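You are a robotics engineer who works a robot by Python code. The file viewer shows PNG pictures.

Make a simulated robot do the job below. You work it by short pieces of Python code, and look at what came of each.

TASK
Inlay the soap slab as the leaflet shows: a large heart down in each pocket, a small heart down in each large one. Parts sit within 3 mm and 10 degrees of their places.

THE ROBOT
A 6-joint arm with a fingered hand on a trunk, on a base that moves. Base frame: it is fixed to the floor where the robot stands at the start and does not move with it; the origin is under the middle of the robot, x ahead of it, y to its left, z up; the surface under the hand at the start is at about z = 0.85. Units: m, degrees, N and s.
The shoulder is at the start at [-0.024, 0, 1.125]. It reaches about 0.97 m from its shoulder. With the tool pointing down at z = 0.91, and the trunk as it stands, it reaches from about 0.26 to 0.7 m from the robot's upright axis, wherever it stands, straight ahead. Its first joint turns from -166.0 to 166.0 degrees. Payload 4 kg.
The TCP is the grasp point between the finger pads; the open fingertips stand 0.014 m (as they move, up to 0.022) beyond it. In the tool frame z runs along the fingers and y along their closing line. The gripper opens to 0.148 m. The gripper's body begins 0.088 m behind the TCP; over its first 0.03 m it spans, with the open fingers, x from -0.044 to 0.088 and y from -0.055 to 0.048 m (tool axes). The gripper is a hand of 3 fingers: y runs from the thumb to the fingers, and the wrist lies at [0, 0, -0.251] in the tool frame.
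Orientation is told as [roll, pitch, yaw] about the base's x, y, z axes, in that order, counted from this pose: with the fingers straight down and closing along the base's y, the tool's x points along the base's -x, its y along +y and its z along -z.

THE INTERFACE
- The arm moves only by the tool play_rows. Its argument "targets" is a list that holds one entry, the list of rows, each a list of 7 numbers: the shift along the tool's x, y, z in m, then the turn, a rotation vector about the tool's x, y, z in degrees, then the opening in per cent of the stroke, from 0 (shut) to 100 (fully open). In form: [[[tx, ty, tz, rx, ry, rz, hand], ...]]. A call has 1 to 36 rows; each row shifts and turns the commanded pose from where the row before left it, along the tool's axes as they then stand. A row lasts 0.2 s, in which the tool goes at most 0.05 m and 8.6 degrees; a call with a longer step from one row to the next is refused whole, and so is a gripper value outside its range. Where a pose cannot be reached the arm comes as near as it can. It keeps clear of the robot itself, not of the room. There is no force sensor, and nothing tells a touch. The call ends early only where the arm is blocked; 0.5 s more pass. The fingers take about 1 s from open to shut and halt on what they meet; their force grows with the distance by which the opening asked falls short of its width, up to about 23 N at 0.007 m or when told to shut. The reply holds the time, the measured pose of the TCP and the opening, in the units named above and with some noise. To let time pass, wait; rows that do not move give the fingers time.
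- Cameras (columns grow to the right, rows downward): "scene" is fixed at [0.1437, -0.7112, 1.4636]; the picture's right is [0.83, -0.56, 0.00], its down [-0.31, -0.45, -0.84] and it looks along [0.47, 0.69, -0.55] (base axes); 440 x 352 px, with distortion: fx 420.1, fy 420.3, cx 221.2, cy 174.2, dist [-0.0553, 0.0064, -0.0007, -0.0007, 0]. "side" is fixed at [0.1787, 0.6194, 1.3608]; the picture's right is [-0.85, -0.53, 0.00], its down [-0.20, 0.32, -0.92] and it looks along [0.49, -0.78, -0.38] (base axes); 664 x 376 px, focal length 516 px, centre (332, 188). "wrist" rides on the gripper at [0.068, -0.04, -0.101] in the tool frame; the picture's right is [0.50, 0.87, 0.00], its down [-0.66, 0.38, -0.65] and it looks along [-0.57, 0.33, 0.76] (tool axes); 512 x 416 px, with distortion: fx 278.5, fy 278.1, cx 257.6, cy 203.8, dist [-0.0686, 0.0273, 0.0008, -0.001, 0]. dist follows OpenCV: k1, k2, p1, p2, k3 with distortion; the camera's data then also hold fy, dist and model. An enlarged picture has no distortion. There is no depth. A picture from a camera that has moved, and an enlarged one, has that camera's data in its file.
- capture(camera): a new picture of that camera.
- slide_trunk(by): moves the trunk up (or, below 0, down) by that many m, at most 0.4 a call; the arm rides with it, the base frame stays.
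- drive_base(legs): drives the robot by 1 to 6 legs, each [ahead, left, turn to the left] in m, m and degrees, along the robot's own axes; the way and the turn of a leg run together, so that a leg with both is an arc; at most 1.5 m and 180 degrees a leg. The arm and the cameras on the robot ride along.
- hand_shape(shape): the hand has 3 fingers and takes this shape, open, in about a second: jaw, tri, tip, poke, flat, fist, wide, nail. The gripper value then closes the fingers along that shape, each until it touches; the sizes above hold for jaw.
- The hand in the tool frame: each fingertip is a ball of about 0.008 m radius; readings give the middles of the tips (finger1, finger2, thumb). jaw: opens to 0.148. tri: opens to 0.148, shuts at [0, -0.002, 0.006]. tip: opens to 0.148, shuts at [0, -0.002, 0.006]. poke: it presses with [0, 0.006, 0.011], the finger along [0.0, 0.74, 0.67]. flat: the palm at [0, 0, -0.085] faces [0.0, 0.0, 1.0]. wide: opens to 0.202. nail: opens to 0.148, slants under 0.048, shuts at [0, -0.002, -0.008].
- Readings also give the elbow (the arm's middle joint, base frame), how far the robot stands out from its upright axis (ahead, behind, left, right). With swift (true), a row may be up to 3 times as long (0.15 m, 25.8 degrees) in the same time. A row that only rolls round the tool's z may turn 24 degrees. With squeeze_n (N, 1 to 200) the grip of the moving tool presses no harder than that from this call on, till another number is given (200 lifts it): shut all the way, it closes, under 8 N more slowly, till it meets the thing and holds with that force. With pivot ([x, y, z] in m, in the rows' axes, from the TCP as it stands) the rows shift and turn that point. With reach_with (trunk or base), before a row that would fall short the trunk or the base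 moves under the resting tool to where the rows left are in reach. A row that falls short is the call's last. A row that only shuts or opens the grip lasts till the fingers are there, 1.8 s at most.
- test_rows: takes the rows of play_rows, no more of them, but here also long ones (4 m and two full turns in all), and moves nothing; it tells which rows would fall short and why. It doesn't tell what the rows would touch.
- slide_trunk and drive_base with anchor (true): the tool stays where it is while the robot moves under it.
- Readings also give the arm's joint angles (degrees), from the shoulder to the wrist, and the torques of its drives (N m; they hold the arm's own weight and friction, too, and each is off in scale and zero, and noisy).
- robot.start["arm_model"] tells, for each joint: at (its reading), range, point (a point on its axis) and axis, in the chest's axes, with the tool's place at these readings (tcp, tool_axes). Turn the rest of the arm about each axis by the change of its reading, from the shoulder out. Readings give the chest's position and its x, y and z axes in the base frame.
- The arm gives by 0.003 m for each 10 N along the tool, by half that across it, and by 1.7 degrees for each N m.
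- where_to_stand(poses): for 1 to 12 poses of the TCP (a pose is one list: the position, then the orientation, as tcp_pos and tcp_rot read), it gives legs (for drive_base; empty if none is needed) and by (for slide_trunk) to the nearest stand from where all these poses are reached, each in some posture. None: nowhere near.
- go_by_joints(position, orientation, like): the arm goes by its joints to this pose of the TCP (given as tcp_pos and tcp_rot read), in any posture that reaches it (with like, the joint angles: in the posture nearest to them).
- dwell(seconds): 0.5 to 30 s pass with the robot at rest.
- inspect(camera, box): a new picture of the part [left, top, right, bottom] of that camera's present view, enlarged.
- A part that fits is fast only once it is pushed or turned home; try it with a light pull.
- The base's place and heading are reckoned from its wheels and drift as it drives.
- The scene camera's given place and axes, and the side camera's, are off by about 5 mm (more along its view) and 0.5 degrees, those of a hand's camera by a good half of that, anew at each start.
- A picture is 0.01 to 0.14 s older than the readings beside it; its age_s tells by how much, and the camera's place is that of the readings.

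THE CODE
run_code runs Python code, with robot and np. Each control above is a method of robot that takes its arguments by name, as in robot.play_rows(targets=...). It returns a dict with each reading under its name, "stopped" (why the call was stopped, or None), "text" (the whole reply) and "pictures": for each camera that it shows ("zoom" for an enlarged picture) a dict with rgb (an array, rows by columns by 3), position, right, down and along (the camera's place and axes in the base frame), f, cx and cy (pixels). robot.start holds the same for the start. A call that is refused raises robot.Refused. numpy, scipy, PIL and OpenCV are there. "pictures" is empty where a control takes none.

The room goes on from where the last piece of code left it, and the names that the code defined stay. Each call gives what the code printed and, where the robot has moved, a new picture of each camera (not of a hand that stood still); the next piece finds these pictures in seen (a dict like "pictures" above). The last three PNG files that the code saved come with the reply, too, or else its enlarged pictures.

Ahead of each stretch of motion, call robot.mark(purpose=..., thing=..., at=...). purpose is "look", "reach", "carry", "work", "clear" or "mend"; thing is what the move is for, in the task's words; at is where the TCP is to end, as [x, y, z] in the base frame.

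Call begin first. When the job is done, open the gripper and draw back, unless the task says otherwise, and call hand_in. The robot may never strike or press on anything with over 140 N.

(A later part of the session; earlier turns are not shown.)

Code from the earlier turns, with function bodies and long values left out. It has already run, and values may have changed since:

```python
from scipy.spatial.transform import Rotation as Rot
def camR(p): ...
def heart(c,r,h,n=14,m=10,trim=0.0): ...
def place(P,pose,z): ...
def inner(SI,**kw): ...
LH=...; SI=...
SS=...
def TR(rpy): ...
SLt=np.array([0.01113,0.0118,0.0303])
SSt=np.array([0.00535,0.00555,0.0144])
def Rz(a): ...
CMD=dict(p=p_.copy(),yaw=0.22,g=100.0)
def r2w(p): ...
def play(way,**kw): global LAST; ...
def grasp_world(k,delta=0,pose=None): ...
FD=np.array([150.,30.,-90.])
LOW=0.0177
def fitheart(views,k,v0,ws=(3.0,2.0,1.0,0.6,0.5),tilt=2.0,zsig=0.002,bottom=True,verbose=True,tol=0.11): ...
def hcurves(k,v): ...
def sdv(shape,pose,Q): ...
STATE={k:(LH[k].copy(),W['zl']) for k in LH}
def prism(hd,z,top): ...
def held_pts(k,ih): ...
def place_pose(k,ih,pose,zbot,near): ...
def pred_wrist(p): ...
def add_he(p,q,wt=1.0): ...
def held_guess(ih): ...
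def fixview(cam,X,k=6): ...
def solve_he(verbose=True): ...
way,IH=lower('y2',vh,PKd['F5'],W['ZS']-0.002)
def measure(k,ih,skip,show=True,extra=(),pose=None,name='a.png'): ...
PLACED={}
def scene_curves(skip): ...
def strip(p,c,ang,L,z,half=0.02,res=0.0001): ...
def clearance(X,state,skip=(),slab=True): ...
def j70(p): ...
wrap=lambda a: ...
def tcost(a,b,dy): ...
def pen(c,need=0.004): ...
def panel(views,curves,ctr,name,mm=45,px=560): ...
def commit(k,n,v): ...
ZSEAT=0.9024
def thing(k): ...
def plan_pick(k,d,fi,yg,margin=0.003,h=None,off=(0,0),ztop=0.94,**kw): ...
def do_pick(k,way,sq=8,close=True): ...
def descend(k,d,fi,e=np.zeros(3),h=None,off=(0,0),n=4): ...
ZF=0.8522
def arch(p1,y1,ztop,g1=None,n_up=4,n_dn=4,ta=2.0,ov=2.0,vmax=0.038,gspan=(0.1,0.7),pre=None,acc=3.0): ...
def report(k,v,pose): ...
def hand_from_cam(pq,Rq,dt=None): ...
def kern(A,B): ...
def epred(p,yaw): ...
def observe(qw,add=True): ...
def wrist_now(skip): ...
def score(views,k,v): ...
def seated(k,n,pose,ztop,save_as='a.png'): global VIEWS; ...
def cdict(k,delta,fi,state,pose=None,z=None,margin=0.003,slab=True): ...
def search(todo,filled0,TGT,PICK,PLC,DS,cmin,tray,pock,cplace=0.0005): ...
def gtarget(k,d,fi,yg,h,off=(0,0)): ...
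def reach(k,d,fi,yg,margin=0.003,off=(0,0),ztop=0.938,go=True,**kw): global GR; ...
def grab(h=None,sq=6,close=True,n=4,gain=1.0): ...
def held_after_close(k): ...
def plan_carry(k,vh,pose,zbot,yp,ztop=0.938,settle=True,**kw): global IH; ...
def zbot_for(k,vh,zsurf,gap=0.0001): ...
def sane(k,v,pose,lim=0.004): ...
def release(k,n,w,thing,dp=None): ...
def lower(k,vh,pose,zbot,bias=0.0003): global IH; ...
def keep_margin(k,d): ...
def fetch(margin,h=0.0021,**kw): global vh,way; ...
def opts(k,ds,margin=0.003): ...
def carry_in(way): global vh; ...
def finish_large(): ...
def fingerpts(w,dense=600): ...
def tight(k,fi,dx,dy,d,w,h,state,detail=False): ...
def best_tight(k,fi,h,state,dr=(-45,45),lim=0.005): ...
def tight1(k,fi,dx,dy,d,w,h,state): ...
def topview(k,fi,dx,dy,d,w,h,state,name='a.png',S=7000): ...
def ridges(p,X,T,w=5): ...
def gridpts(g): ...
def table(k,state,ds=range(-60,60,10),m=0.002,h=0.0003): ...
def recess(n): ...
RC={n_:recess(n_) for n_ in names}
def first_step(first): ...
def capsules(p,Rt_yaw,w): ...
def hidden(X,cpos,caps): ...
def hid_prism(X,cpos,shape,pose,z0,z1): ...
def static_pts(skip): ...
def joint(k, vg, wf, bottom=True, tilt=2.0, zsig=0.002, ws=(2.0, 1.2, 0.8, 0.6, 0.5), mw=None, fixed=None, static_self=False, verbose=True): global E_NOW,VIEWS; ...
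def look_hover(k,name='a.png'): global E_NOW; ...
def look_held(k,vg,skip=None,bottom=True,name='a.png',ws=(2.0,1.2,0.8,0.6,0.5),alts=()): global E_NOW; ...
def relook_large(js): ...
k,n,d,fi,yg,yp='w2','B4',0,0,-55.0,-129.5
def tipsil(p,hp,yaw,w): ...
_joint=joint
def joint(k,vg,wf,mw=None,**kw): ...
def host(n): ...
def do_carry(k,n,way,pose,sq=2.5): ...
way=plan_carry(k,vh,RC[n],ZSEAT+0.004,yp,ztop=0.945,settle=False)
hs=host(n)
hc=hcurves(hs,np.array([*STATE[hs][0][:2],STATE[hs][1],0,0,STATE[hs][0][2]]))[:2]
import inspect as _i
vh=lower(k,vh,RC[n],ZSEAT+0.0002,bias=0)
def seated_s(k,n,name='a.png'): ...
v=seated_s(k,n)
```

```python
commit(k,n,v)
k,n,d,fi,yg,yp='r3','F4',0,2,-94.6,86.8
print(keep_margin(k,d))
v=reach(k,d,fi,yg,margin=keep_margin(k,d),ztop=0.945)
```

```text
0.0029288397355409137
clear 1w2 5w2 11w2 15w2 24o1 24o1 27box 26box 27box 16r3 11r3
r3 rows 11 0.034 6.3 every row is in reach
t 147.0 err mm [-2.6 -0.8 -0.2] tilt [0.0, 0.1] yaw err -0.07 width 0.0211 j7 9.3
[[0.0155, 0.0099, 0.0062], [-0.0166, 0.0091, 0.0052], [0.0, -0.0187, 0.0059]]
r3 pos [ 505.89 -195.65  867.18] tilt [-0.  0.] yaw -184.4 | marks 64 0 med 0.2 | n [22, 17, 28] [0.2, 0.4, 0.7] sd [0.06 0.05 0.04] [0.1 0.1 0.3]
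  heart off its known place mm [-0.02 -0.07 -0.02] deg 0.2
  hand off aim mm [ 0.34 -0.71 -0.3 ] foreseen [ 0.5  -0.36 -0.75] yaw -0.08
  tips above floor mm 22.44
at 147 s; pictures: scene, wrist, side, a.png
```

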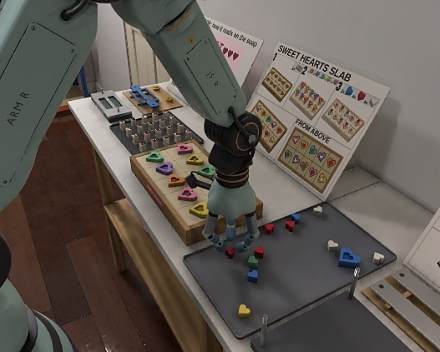

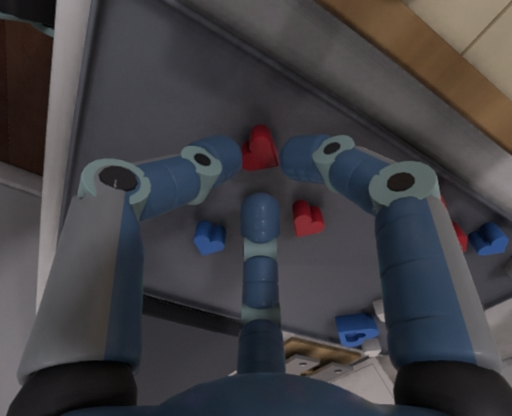

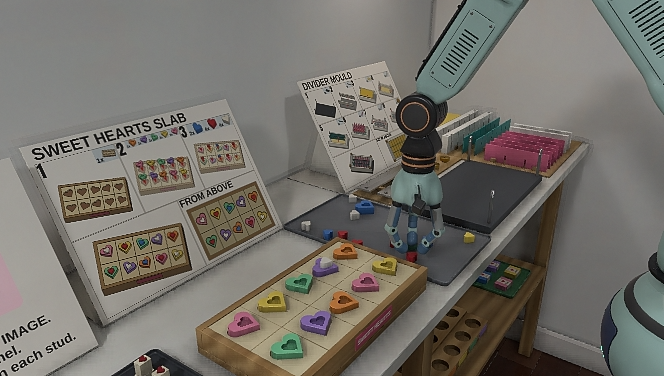

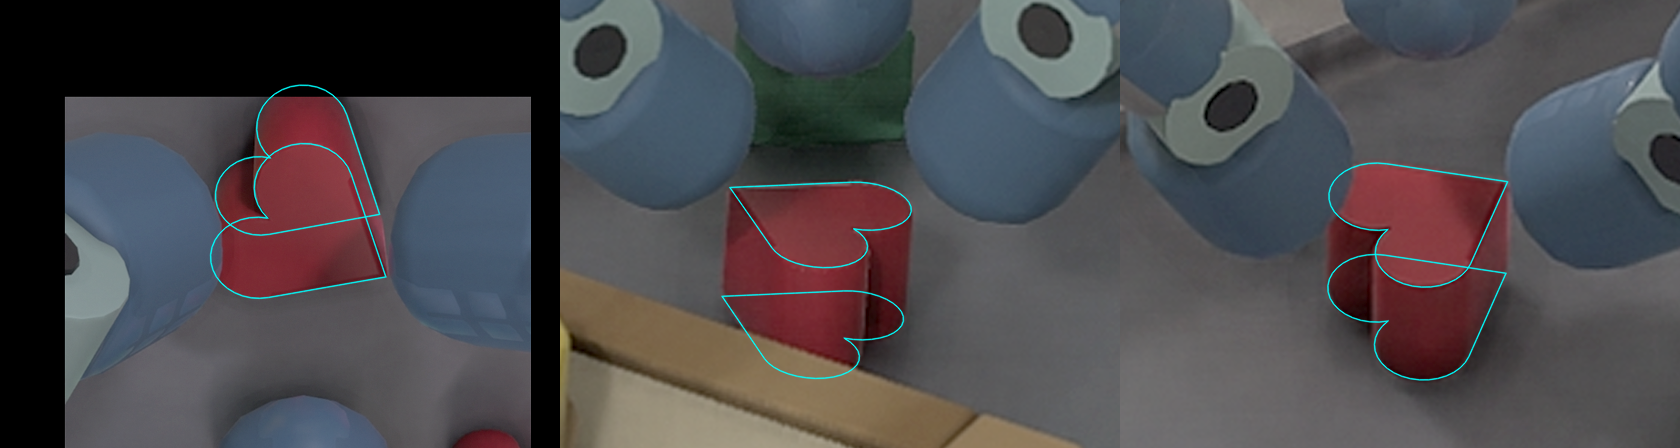

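```python
vh=grab(h=0.0014,sq=4)
```

```text
descend by [  0.1   0.3 -21. ] 0.2
clear 8r3 4r3 3r3 2gs
t 149.0 err mm [-1.3 -3.7 -0.8] tilt [0.1, 0.1] yaw err 0.32 width 0.0124 j7 8.7
[[0.0122, 0.0074, 0.0061], [-0.0116, 0.0069, 0.0056], [0.0, -0.0141, 0.0056]]
r3 pos [ 505.74 -196.82  867.82] tilt [0.5 0.8] yaw -182.2 | marks 62 0 med 0.2 | n [30, 19, 29] [0.2, 0.3, 0.3] sd [0.07 0.07 0.05] [0.4 0.4 0.3]
  off guess mm [-0.16 -1.17  0.12] deg 2.2 score 0.96
  hand off aim mm [ 0.44 -2.2  -1.28] foreseen [ 0.48 -0.41 -0.68] yaw 0.09
  in hand mm [ 3.46 -0.31 -2.5 ] deg 2.2
at 149 s; pictures: scene, wrist, side, a.png
```

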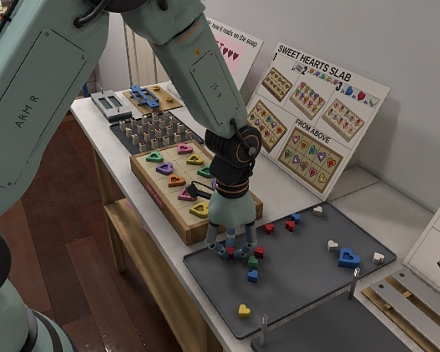

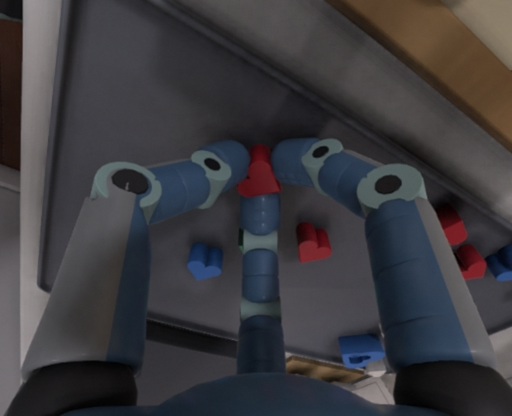

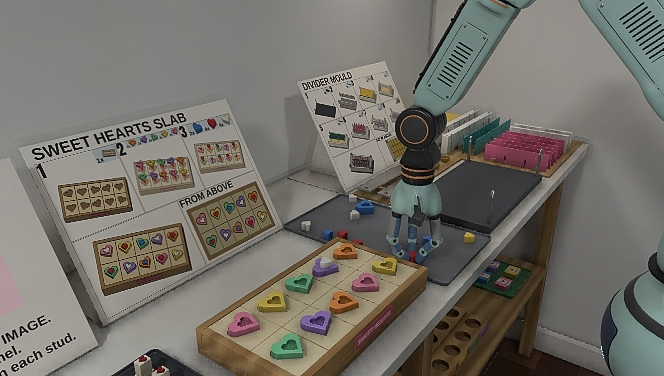

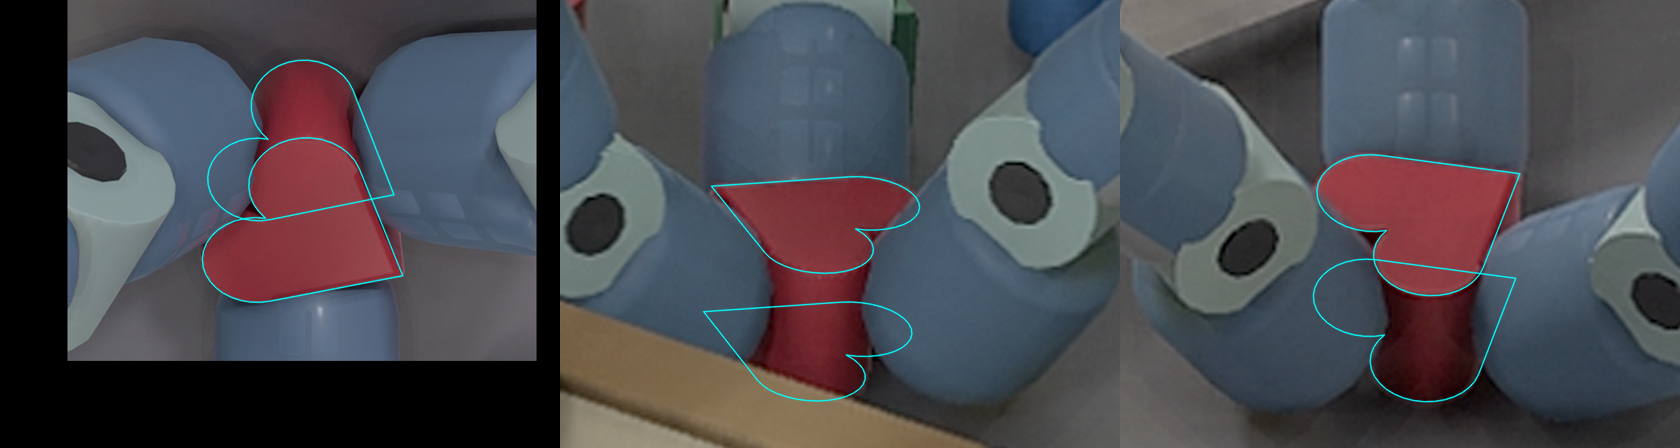

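```python
way=plan_carry(k,vh,RC[n],ZSEAT+0.004,yp,ztop=0.945,settle=False)
vh=do_carry(k,n,way,RC[n],sq=2.5)
```

```text
clear 6gs 16gs 37box 47box 46box 42box 38box 35box 33y2 30y2 27y2 25y2 24y2 24y2 24y2 24y2 24y2 24y2 24y2 24y2 24p1 24p1 24p1 24p1 24p1 18p1 8p1 3p1
r3 rows 28 0.025 8.1 every row is in reach
t 154.9 err mm [-2.7 -1.3 -0.2] tilt [0.0, -0.1] yaw err 0.08 width 0.0123 j7 -144.6
[[0.0122, 0.0074, 0.0061], [-0.0116, 0.0069, 0.0056], [0.0, -0.0141, 0.0056]]
r3 pos [511.19 -18.55 921.23] tilt [1.2 0.7] yaw -3.4 | marks 166 89 med 0.5 | n [18, 0, 9] [0.1, None, 0.2] sd [0.13 0.27 0.2 ] [0.9 1.  0.9]
  off guess mm [-1.11 -0.81  0.39] deg -0.1 score 0.74
  hand off aim mm [-1.14  0.8  -0.22] foreseen [-0.09  1.22 -0.31] yaw 0.07
  in hand mm [ 3.43 -0.69 -2.19] deg 2.1
  vs target: bottom centre off mm [-1.47 -0.38] yaw -0.14 bottom z 906.87
at 155 s; pictures: scene, wrist, side, a.png
```

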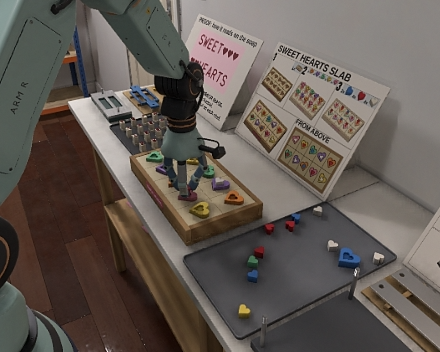

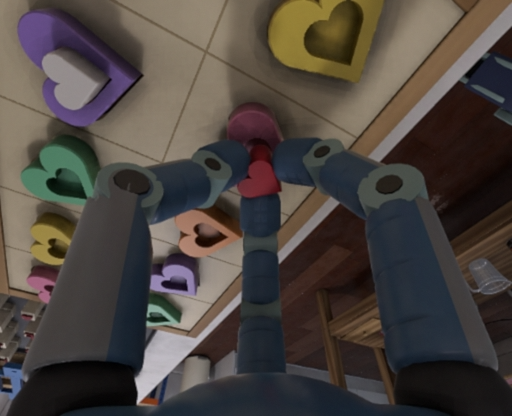

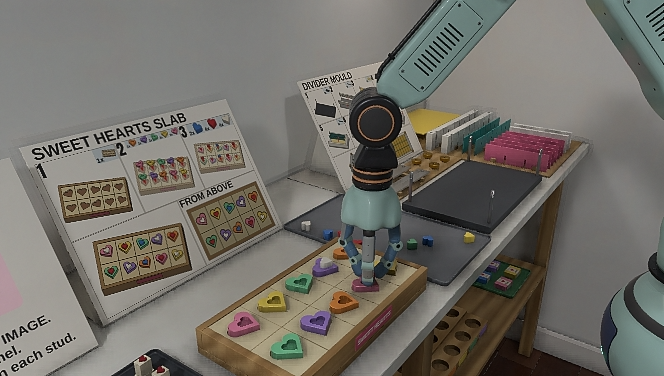

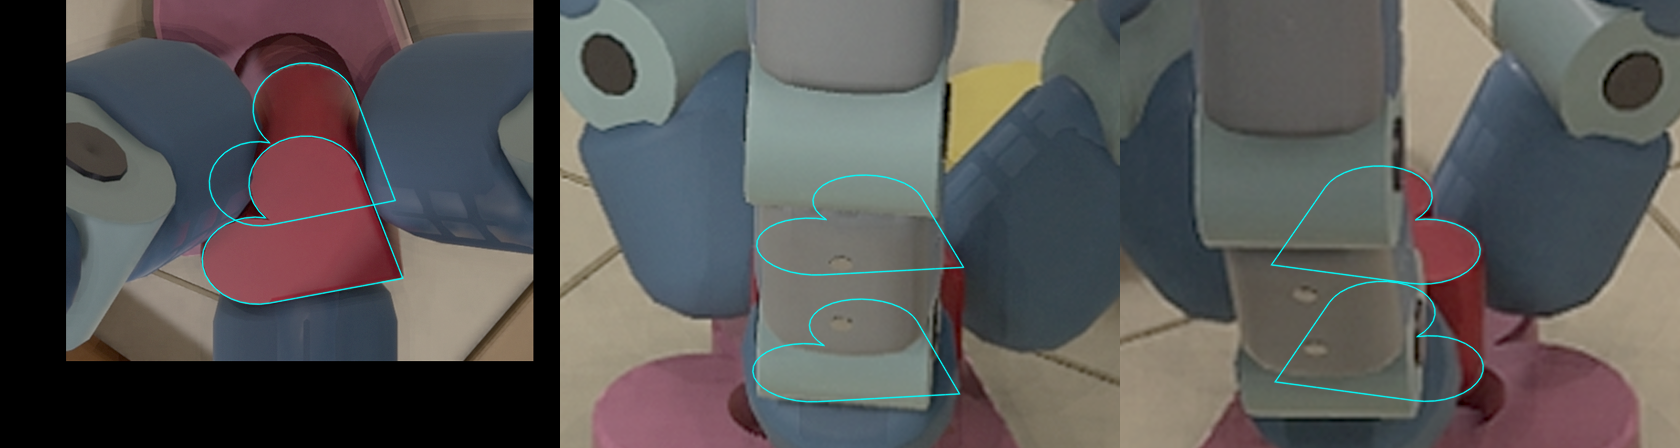

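```python
vh=lower(k,vh,RC[n],ZSEAT+0.0011,bias=0)
```

```text
correction mm [ 1.34  0.66 -3.37] deg 0.13 tangential -0.29
t 155.9 err mm [-1.1 -1.3  1.1] tilt [0.0, -0.2] yaw err -0.05 width 0.0122 j7 -144.6
[[0.0122, 0.0074, 0.0061], [-0.0116, 0.0069, 0.0056], [0.0, -0.0141, 0.0056]]
r3 pos [512.6  -18.43 918.29] tilt [1.8 1. ] yaw -4.3 | marks 173 87 med 0.4 | n [13, 0, 6] [0.0, None, 0.2] sd [0.93 1.79 1.27] [2.3 2.3 2.1]
  off guess mm [ 0.07 -0.54  0.43] deg -1.1 score 0.48
  hand off aim mm [-0.68  0.85  0.01] foreseen [-0.51  1.06 -0.27] yaw -0.01
  in hand mm [ 3.1  -1.32 -1.99] deg 1.0
  vs target: bottom centre off mm [-0.14 -0.07] yaw -1.09 bottom z 903.96
  radial, tangential residual -0.15 -0.56
at 156 s; pictures: scene, wrist, side, a.png
```

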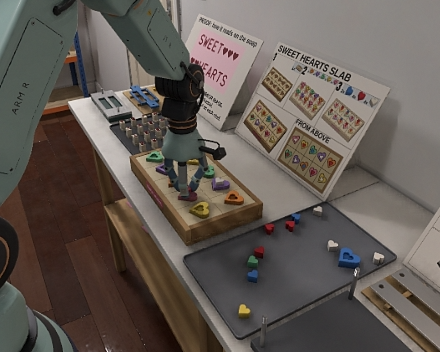

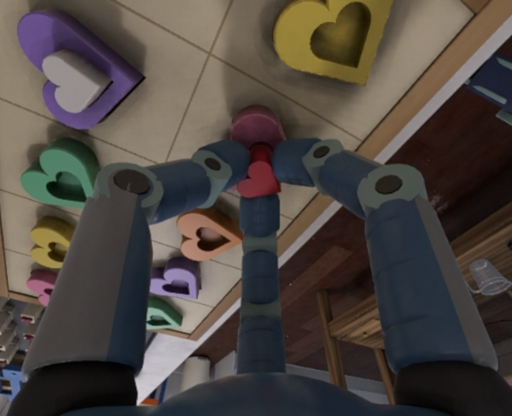

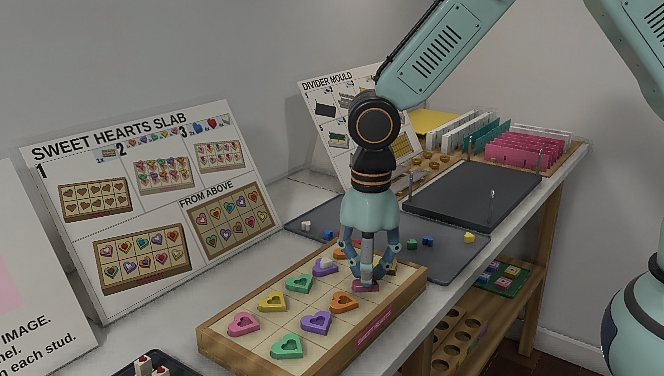

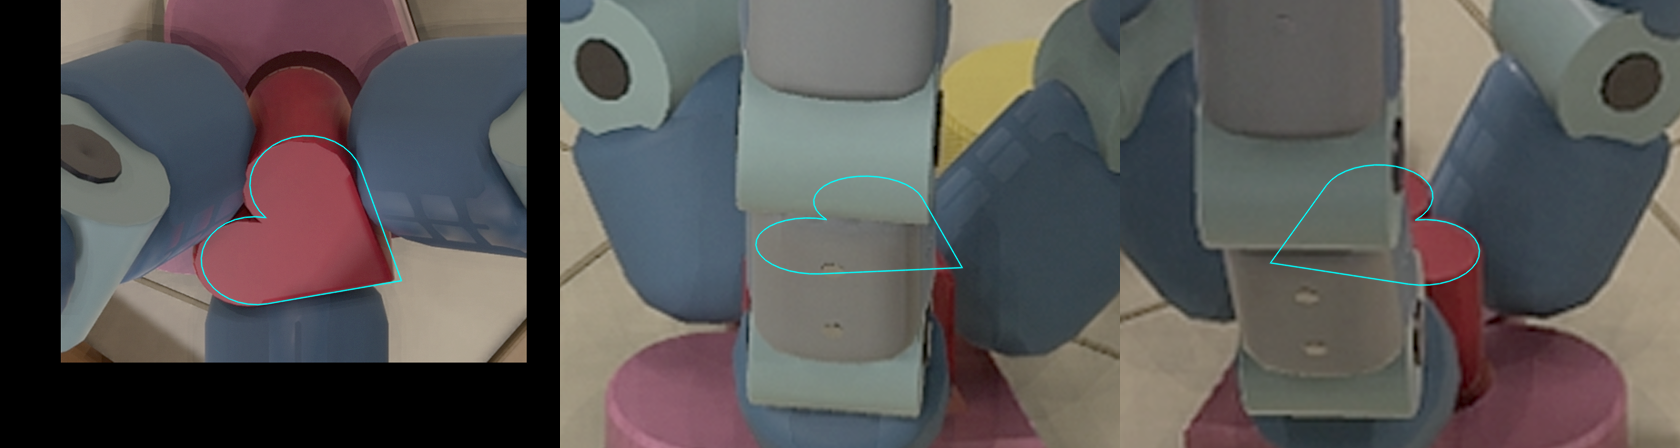

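```python
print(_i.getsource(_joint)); 
g=held_guess(IH); g[:3]+=np.array([0.46,0.05,0.23])*1e-3
for dz in (0,):
    v,q,sc=joint(k,g,0.0135,bottom=True,ws=(1.2,0.8,0.6,0.5),tilt=3)
    report(k,v,RC[n]); print(sc, score(VIEWS[:1],k,v))
cur=hcurves(k,v)
rc=place(heart(*RSt,n=30)[0],RC[n],ZSEAT) if 'RSt' in globals() else None
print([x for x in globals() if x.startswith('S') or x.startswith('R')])
panel(VIEWS,cur,v[:3],'a.png',mm=28)
```

```text
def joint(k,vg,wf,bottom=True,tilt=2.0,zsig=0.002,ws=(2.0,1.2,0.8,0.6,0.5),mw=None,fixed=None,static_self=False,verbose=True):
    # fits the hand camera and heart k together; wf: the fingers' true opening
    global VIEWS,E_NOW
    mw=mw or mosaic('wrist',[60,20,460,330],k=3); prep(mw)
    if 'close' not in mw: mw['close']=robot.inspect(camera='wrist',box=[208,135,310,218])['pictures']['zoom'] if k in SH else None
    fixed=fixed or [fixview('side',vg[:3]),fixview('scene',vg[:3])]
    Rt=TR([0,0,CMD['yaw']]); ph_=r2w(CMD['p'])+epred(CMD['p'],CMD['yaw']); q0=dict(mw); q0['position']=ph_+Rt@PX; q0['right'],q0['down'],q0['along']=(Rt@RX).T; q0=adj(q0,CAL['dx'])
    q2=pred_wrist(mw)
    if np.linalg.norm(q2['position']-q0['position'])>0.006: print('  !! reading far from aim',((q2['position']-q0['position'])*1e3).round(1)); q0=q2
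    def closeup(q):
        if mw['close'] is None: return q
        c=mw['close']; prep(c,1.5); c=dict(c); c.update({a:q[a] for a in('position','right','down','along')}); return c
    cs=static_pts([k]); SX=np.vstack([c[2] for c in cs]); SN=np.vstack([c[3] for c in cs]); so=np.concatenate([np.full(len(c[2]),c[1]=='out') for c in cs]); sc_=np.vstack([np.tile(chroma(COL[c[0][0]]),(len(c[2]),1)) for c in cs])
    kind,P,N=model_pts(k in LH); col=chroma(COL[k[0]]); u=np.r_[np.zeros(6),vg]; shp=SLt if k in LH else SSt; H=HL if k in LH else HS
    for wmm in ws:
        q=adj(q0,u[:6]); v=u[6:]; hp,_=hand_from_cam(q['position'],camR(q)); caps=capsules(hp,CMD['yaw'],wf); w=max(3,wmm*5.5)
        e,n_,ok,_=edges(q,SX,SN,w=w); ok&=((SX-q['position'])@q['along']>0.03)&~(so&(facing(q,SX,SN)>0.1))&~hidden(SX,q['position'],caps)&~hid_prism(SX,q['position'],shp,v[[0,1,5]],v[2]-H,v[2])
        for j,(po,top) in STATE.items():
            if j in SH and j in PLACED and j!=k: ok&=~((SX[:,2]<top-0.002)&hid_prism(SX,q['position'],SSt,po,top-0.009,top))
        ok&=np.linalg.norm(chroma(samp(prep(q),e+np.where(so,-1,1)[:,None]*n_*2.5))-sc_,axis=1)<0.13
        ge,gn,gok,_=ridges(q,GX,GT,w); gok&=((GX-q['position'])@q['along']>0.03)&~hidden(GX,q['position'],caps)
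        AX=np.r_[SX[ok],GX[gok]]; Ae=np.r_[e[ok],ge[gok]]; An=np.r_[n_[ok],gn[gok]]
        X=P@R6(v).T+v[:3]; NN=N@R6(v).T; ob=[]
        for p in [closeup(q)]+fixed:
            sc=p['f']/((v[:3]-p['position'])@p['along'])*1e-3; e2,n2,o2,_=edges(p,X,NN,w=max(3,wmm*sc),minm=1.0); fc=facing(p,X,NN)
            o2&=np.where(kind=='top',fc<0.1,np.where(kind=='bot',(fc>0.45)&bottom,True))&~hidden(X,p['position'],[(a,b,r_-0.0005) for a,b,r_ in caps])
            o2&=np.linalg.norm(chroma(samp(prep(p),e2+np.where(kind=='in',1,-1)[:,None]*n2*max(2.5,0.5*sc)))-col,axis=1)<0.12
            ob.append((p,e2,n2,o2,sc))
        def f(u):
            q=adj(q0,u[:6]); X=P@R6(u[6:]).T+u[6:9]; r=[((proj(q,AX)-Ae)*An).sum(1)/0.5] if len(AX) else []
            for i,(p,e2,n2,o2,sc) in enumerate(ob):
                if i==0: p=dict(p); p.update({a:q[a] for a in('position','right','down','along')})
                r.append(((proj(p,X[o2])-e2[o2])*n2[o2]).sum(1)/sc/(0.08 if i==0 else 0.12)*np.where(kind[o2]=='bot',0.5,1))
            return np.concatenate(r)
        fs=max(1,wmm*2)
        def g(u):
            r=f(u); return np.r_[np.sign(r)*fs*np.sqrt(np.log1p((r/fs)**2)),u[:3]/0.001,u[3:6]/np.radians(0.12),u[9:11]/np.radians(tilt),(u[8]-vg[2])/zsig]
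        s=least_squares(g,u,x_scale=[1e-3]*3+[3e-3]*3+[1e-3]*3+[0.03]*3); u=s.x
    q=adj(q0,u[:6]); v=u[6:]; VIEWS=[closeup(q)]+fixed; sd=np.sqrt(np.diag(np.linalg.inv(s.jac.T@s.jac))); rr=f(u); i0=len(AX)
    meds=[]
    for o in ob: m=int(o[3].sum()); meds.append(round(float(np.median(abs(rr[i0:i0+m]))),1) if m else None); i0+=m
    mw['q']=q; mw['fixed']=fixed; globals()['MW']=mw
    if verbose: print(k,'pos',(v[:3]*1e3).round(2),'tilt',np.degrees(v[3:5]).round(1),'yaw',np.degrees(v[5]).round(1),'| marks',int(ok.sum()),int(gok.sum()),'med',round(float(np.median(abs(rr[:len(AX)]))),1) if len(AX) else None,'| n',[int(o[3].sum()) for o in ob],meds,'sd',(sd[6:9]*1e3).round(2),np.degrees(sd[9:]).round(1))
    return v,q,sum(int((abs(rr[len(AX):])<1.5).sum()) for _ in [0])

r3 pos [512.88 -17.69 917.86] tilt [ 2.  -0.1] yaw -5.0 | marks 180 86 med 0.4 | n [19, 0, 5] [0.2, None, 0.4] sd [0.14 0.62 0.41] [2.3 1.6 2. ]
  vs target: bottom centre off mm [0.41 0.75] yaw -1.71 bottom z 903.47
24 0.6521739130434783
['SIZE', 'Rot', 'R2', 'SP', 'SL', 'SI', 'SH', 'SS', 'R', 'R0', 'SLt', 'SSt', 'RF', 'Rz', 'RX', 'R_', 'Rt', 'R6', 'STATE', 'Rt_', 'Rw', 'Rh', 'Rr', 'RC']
at 156 s; pictures: a.png
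```

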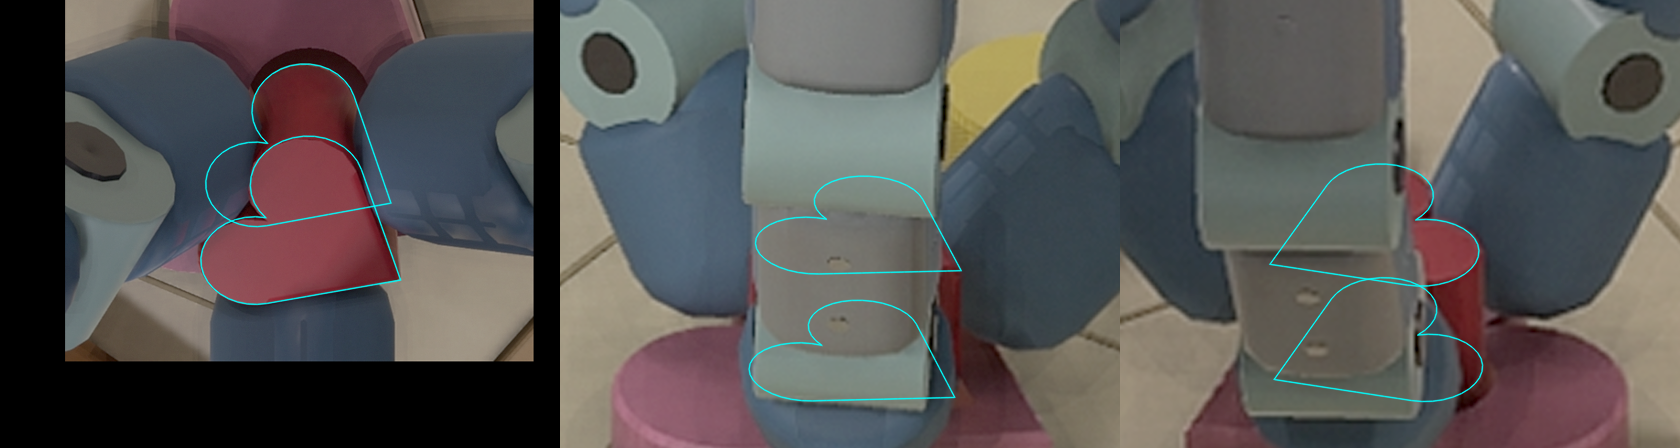

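```python
import inspect as _i
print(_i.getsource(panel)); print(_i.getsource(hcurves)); print(SI,SS,SSt,SLt)
hz,Rh_=hand_from_cam(q['position'],camR(q))
print((hz-r2w(CMD['p']))*1e3, Rot.from_matrix(Rh_@TR([0,0,CMD['yaw']]).T).as_rotvec(degrees=True))
vv=np.r_[hz+Rz(CMD['yaw']+FD[fi])@np.array([3.46,-0.31,-2.5])*1e-3,np.radians([0,0,CMD['yaw']+FD[fi]+2.1])]
report(k,vv,RC[n])
rcv=place(heart(*SI,n=30)[0],RC[n],ZSEAT)
panel(VIEWS,hcurves(k,vv)+[rcv],vv[:3],'a.png',mm=22)
```

```text
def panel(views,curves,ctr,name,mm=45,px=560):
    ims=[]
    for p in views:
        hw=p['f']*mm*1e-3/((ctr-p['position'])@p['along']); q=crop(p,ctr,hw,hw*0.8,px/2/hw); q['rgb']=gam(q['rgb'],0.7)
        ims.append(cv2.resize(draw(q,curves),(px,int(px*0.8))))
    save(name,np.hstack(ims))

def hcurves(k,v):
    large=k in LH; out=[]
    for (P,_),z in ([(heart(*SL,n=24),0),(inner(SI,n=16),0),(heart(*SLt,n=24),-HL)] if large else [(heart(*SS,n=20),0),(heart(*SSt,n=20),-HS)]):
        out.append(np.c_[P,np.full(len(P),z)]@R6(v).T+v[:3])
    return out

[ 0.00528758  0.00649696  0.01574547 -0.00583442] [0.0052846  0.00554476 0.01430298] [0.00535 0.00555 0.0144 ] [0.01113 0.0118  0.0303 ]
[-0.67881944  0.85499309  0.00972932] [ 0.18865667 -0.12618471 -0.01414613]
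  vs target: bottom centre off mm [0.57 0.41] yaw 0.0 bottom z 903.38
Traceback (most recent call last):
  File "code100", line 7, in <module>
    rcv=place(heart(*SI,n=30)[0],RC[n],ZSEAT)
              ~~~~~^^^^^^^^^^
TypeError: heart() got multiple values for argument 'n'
at 156 s; pictures: none, as the robot has not moved
```

```python
rcv=place(inner(SI,n=30)[0],RC[n],ZSEAT)
panel(VIEWS,hcurves(k,vv)+[rcv],vv[:3]-[0,0,0.006],'a.png',mm=20,px=700)
```

```text
at 156 s; pictures: none, as the robot has not moved
```

```python
panel(VIEWS,hcurves(k,vv)+[rcv],vv[:3]-[0,0,0.006],'b.png',mm=20,px=600)
```

```text
at 156 s; pictures: b.png
```

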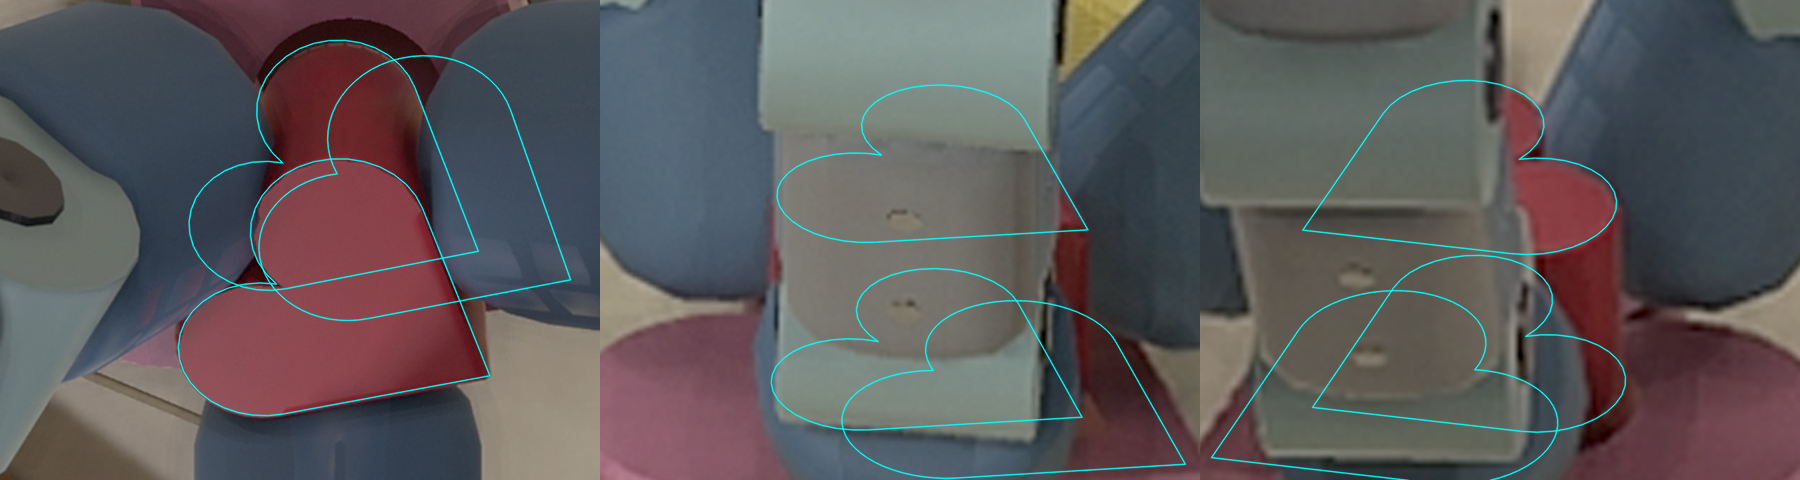

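```python
release(k,n,0.0215,thing(k),dp=[-0.0004,-0.0003,-0.0003])
v=seated_s(k,n)
```

```text
t 157.1 err mm [-0.7 -0.9  1.6] tilt [0.0, -0.2] yaw err -0.05 width 0.0194 j7 -144.6
[[0.0161, 0.0094, 0.0057], [-0.0168, 0.0087, 0.006], [0.0001, -0.0186, 0.0055]]
r3 pos [513.21 -17.79 911.32] tilt [0.8 2.3] yaw -2.3 | marks 199 83 med 0.5 | n [12, 0, 9] [0.0, None, 0.4] sd [0.08 0.15 0.11] [0.7 0.8 0.5]
  off place mm [ 0.72  0.07 -0.08] deg 0.9 score 0.75
at 157 s; pictures: scene, wrist, side, a.png
```

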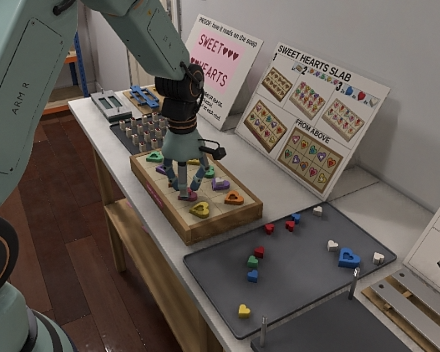

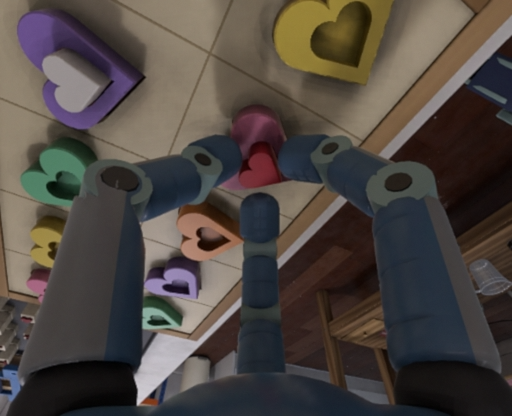

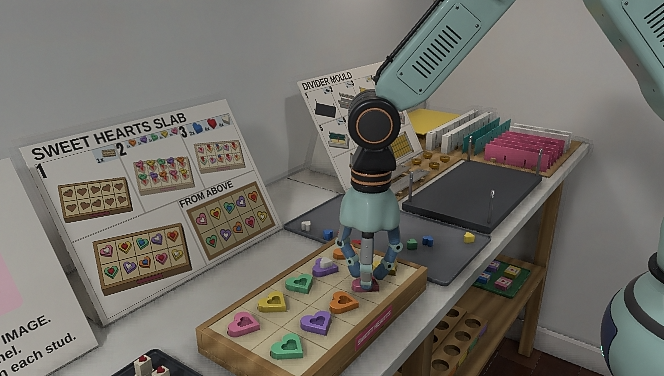

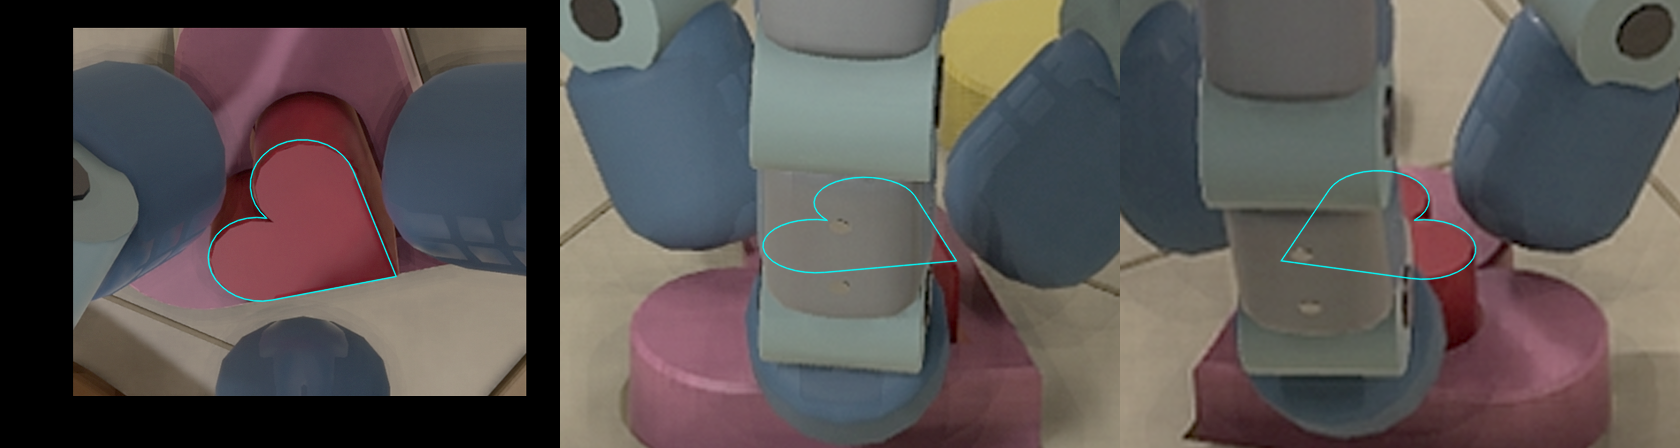

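```python
commit(k,n,v)
for j in ['gs','r4','b2']:
    po,top=STATE[j]; vg=np.array([*po[:2],top,0,0,po[2]])
    VIEWS=[fixview('side',vg[:3]),fixview('scene',vg[:3])]
    vj=fitheart(VIEWS,j,vg,ws=(2,1.2,0.8,0.6,0.5),zsig=0.0001,tilt=0.1)
    print(j,(vg[:3]*1e3).round(1),np.degrees(vg[5]).round(1),'moved',((vj[:3]-vg[:3])*1e3).round(2),np.degrees(vj[5]-vg[5]).round(1))
for d_ in range(-60,61,10):
    wd=grasp_world('r4',d_,STATE['r4'][0])[2]
    print(d_,round(wd*1e3,1),[tight1('r4',1,0,0,d_,w,0.001,STATE) for w in (wd,0.0215)])
```

```text
gs pos [ 531.61 -243.86  867.16] tilt [-0. -0.] yaw -3.74 n [41, 47] med mm 0.041 sd [0.03 0.03 0.03] [0.1 0.1 0.3]
gs [ 531.6 -243.8  867.2] -3.8 moved [ 0.05 -0.04 -0.04] 0.1
r4 pos [ 558.91 -227.26  867.2 ] tilt [0. 0.] yaw 83.97 n [0, 32] med mm 0.025 sd [0.09 0.09 0.1 ] [0.1 0.1 0.5]
r4 [ 559.  -227.1  867.2] 84.3 moved [-0.06 -0.16 -0.  ] -0.3
b2 pos [ 507.18 -272.25  867.18] tilt [-0.  0.] yaw 89.33 n [41, 45] med mm 0.076 sd [0.03 0.04 0.03] [0.1 0.1 0.3]
b2 [ 507.1 -272.1  867.2] 89.5 moved [ 0.05 -0.12 -0.01] -0.2
-60 23.2 [{'r4': -0.4}, {'r4': -1.2}]
-50 22.8 [{'r4': -0.4, 'gs': 3.6}, {'r4': -1.1, 'gs': 3.6}]
-40 21.6 [{'r4': -0.4, 'gs': 0.1}, {'r4': -0.5, 'gs': 0.1}]
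-30 19.8 [{'r4': -0.5, 'gs': -3.6}, {'r4': 0.4, 'gs': -3.5}]
-20 18.1 [{'r4': -0.5, 'gs': -5.6}, {'r4': 1.2, 'gs': -6.4}]
-10 16.7 [{'r4': -0.5, 'gs': -9.1}, {'r4': 1.9, 'gs': -9.8}]
0 15.6 [{'r4': -5.8, 'gs': -10.3}, {'r4': 2.4, 'gs': -11.3}]
10 16.7 [{'r4': -0.5, 'gs': -10.2}, {'r4': 1.9, 'gs': -11.7}]
20 18.1 [{'r4': -0.5, 'gs': -8.0}, {'r4': 1.2, 'gs': -8.7}]
30 19.8 [{'r4': -0.5, 'gs': -2.5}, {'r4': 0.4, 'gs': -2.8}]
40 21.6 [{'r4': -0.4, 'gs': 0.9}, {'r4': -0.4, 'gs': 0.9}]
50 22.8 [{'r4': -0.4, 'gs': 5.5}, {'r4': -1.1, 'gs': 5.5}]
60 23.2 [{'r4': -0.4}, {'r4': -1.2}]
at 157 s; pictures: 1063_zoom.png, 1064_zoom.png, 1065_zoom.png
```

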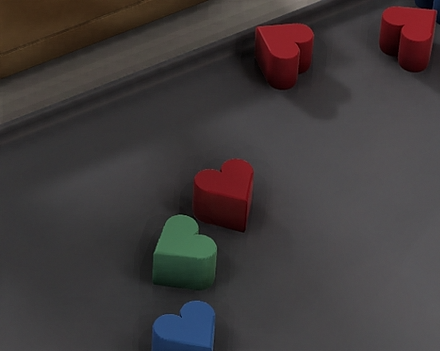

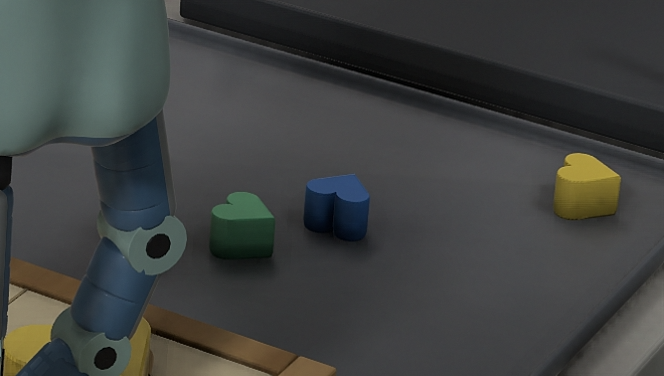

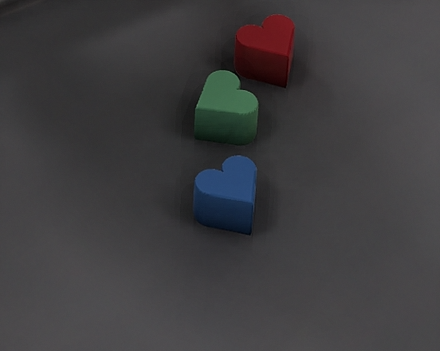

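```python
k='r4'; res=[]
def clr(k,fi,dx,dy,d,w,h,state,FP={}):
    key=round(w,5)
    if key not in FP: FP[key]=np.vstack(fingerpts(w,dense=300))
    xy,th,wd=GW[d]; p=np.r_[xy+[dx,dy],ZF+h+LOW]; X=FP[key]@Rz(th-FD[fi]).T+p; X=X[X[:,2]<0.872]; Q=X[:,:2]; z=X[:,2]; res={}
    for j,(po,top) in state.items():
        if np.linalg.norm(po[:2]-xy)<0.065: res[j]=prism(sdv(SLt if j in LH else SSt,po,Q),z,top).min()
    return res
GW={d_:grasp_world(k,d_,STATE[k][0]) for d_ in (-50,-45,-40,-35,-30,-25)}
import time; t0=time.time()
for d_ in GW:
    for r_ in (0,0.002,0.004,0.006):
        best=None
        for a in (np.arange(0,360,30) if r_ else [0]):
            dx,dy=r_*np.cos(np.radians(a)),r_*np.sin(np.radians(a))
            cc=clr(k,1,dx,dy,d_,0.017,0.001,STATE)['gs']
            if best is not None and cc<best[0]: continue
            for w in (0.026,0.029,0.032,0.035,0.038):
                c=clr(k,1,dx,dy,d_,w,0.001,STATE); m=min(c[k],c['gs'],cc)
                if best is None or m>best[0]+2e-4: best=(m,a,w,c[k],c['gs'],cc)
        print(d_,r_,round(best[0]*1e3,1),best[1],best[2],np.round(np.array(best[3:])*1e3,1))
print(time.time()-t0, robot.start['arm_model'])
```

```text
-50 0 3.6 0 0.032 [4.4 4.5 3.6]
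-50 0.002 5.6 60 0.038 [6.6 7.3 5.6]
-50 0.004 5.4 30 0.038 [5.4 7.9 6.9]
-50 0.006 4.6 30 0.038 [4.6 9.2 8.5]
-45 0 1.9 0 0.029 [3.1 2.1 1.9]
-45 0.002 3.8 60 0.032 [4.  4.3 3.8]
-45 0.004 5.8 60 0.038 [5.9 6.9 5.8]
-45 0.006 4.9 60 0.038 [4.9 8.7 7.8]
-40 0 0.1 0 0.026 [1.9 0.1 0.1]
-40 0.002 2.0 60 0.029 [2.9 2.1 2. ]
-40 0.004 3.8 60 0.032 [3.8 4.2 3.9]
-40 0.006 5.8 60 0.038 [5.8 6.4 5.9]
-35 0 -1.8 0 0.026 [ 2.3 -1.8 -1.7]
-35 0.002 0.0 60 0.026 [1.6 0.  0.1]
-35 0.004 1.9 60 0.029 [2.6 2.  1.9]
-35 0.006 4.1 90 0.038 [4.1 5.1 4.1]
-30 0 -3.3 0 0.035 [ 7.3 -3.3 -3.3]
-30 0.002 -1.9 60 0.026 [ 1.9 -1.9 -1.8]
-30 0.004 0.1 90 0.026 [0.5 0.1 0.1]
-30 0.006 2.1 90 0.035 [3.3 2.4 2.1]
-25 0 -5.0 0 0.026 [ 3.1 -5.  -4.8]
-25 0.002 -3.6 90 0.038 [ 8.3 -3.6 -3.5]
-25 0.004 -1.8 90 0.038 [ 6.9 -1.7 -1.8]
-25 0.006 -0.2 90 0.029 [ 0.9 -0.2 -0.2]
0.36348390579223633 {'at': [-1.21, 4.38, 0.0, 103.8, -0.18, 64.2, -88.73], 'range': [[-164.0, 164.0], [-84.0, 118.0], [0.0, 0.0], [2.0, 147.0], [-164.0, 164.0], [-115.0, 115.0], [-172.0, 172.0]], 'point': [[0.03, 0.0, -0.1675], [0.03, 0.0, 0.0], [0.0386, 0.0002, 0.112], [0.0965, 0.0014, 0.3704], [0.2134, 0.0039, 0.372], [0.4366, 0.0086, 0.2987], [0.4459, 0.0086, 0.2293]], 'axis': [[0.0, 0.0, -1.0], [-0.0211, 0.9998, 0.0], [0.0, 0.0, 0.0], [-0.0211, 0.9998, 0.0], [0.9499, 0.0201, -0.312], [-0.0221, 0.9998, -0.003], [0.1325, 0.0, -0.9912]], 'slides': [False, False, False, False, False, False, False], 'tcp': [0.4699, 0.0086, 0.0502], 'tool_axes': [[-0.9912, -0.0001, -0.1325], [-0.0001, 1.0, -0.0001], [0.1325, 0.0, -0.9912]]}
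at 157 s; pictures: none, as the robot has not moved
```

```python
k,n,d,fi,yg,yp='r4','B5',-40,1,14.3,-44.2
v=reach(k,d,fi,yg,margin=0.0052,off=(0.002,0.0035),ztop=0.945)
```

```text
clear 2p1 6r3 12r3 15r3 16r3 24y2 24y2 31y2 32box 35box 44box 27r4 17r4 12r4
r4 rows 14 0.025 8.1 every row is in reach
t 160.4 err mm [ 0.4  0.3 -0.3] tilt [0.2, -0.1] yaw err 0.39 width 0.0294 j7 -104.7
[[0.0209, 0.0124, 0.0065], [-0.0203, 0.0122, 0.0065], [-0.0001, -0.0235, 0.0058]]
r4 pos [ 558.95 -227.11  867.06] tilt [ 0. -0.] yaw 84.7 | marks 117 0 med 0.5 | n [33, 39, 44] [0.3, 0.5, 0.7] sd [0.03 0.03 0.03] [0.1 0.1 0.2]
  heart off its known place mm [-0.02 -0.01 -0.14] deg 0.4
  hand off aim mm [ 0.89 -0.19 -0.81] foreseen [ 0.58 -0.39 -0.43] yaw 0.19
  tips above floor mm 21.63
at 160 s; pictures: scene, wrist, side, a.png
```

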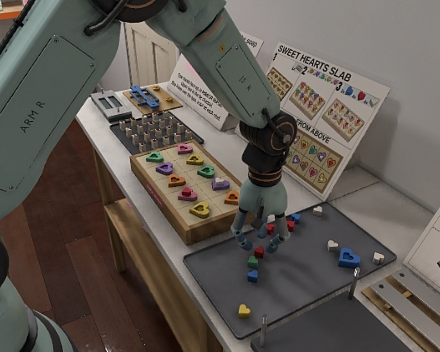

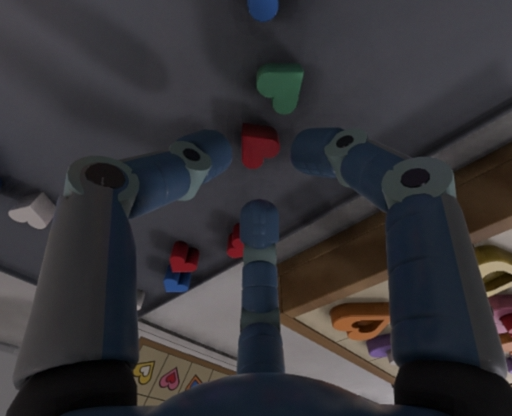

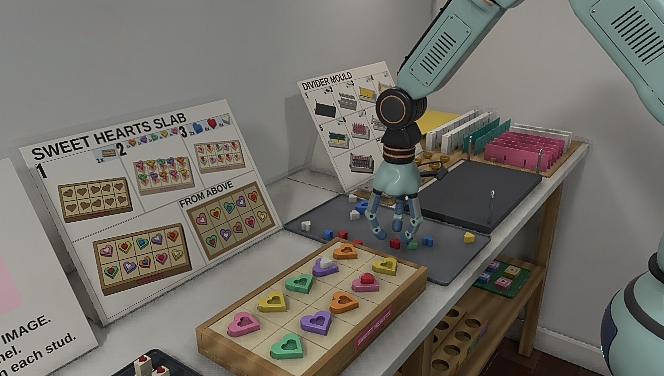

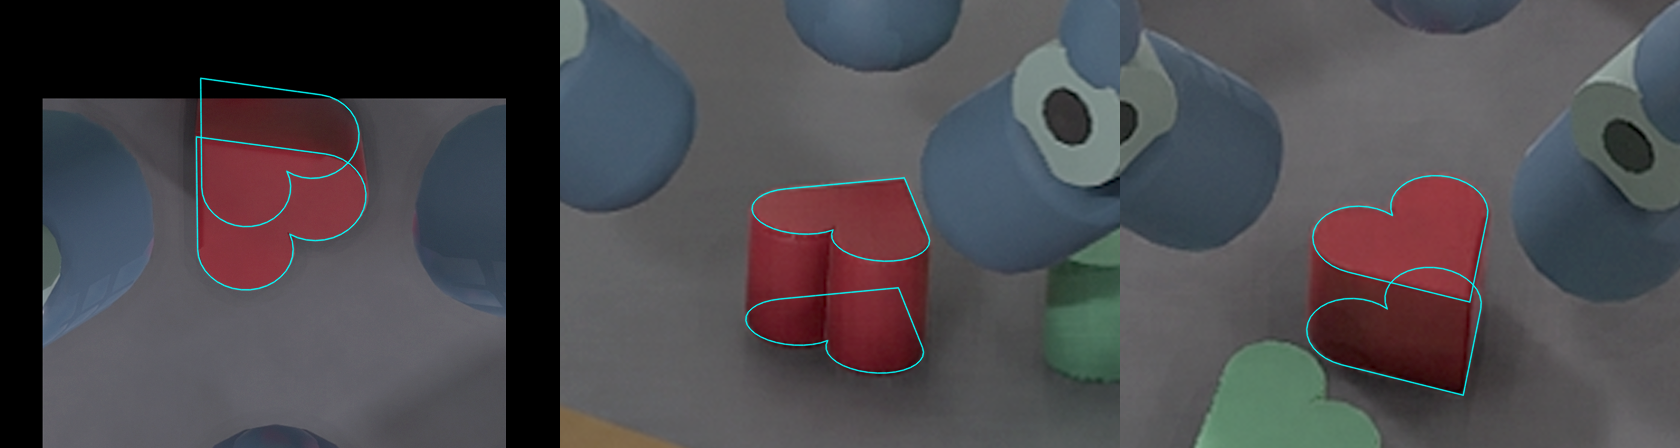

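```python
def held_after_close(k):
    d=GR['d']; hz=r2w(CMD['p'])+E_NOW; th=STATE[k][0][2]
    if d==0 and not any(GR['off']): return look_held(k,np.array([*STATE[k][0][:2],STATE[k][1]+0.0005,0,0,th]),[k])
    xy=STATE[k][0][:2]+np.array(GR['off'])
    return look_held(k,np.array([*xy,STATE[k][1]+0.0005,0,0,th]),[k],alts=[d*f for f in (0.25,0.5,0.75,1)] if d else ())
vh=grab(h=0.0014,sq=4)
```

```text
descend by [ -0.3  -0.2 -20.2] 0.4
clear 9r4 5gs 4r4 4r4
t 162.4 err mm [-0.9 -1.3  0.2] tilt [0.2, -0.1] yaw err -0.02 width 0.0112 j7 -104.8
[[0.0147, 0.0072, 0.0062], [-0.0135, 0.0068, 0.0067], [-0.0005, -0.0154, 0.0063]]
r4 pos [ 561.24 -224.25  867.04] tilt [-1.  -0.1] yaw 64.3 | marks 73 0 med 0.3 | n [25, 26, 18] [0.2, 0.3, 0.7] sd [0.07 0.09 0.07] [0.7 0.4 0.5]
  off guess mm [ 0.29 -0.64 -0.66] deg -20.4 score 0.83
  hand off aim mm [ 1.17 -0.74 -0.73] foreseen [ 0.63 -0.36 -0.5 ] yaw -0.26
  in hand mm [ 1.99  1.13 -4.33] deg 19.6
at 162 s; pictures: scene, wrist, side, a.png
```

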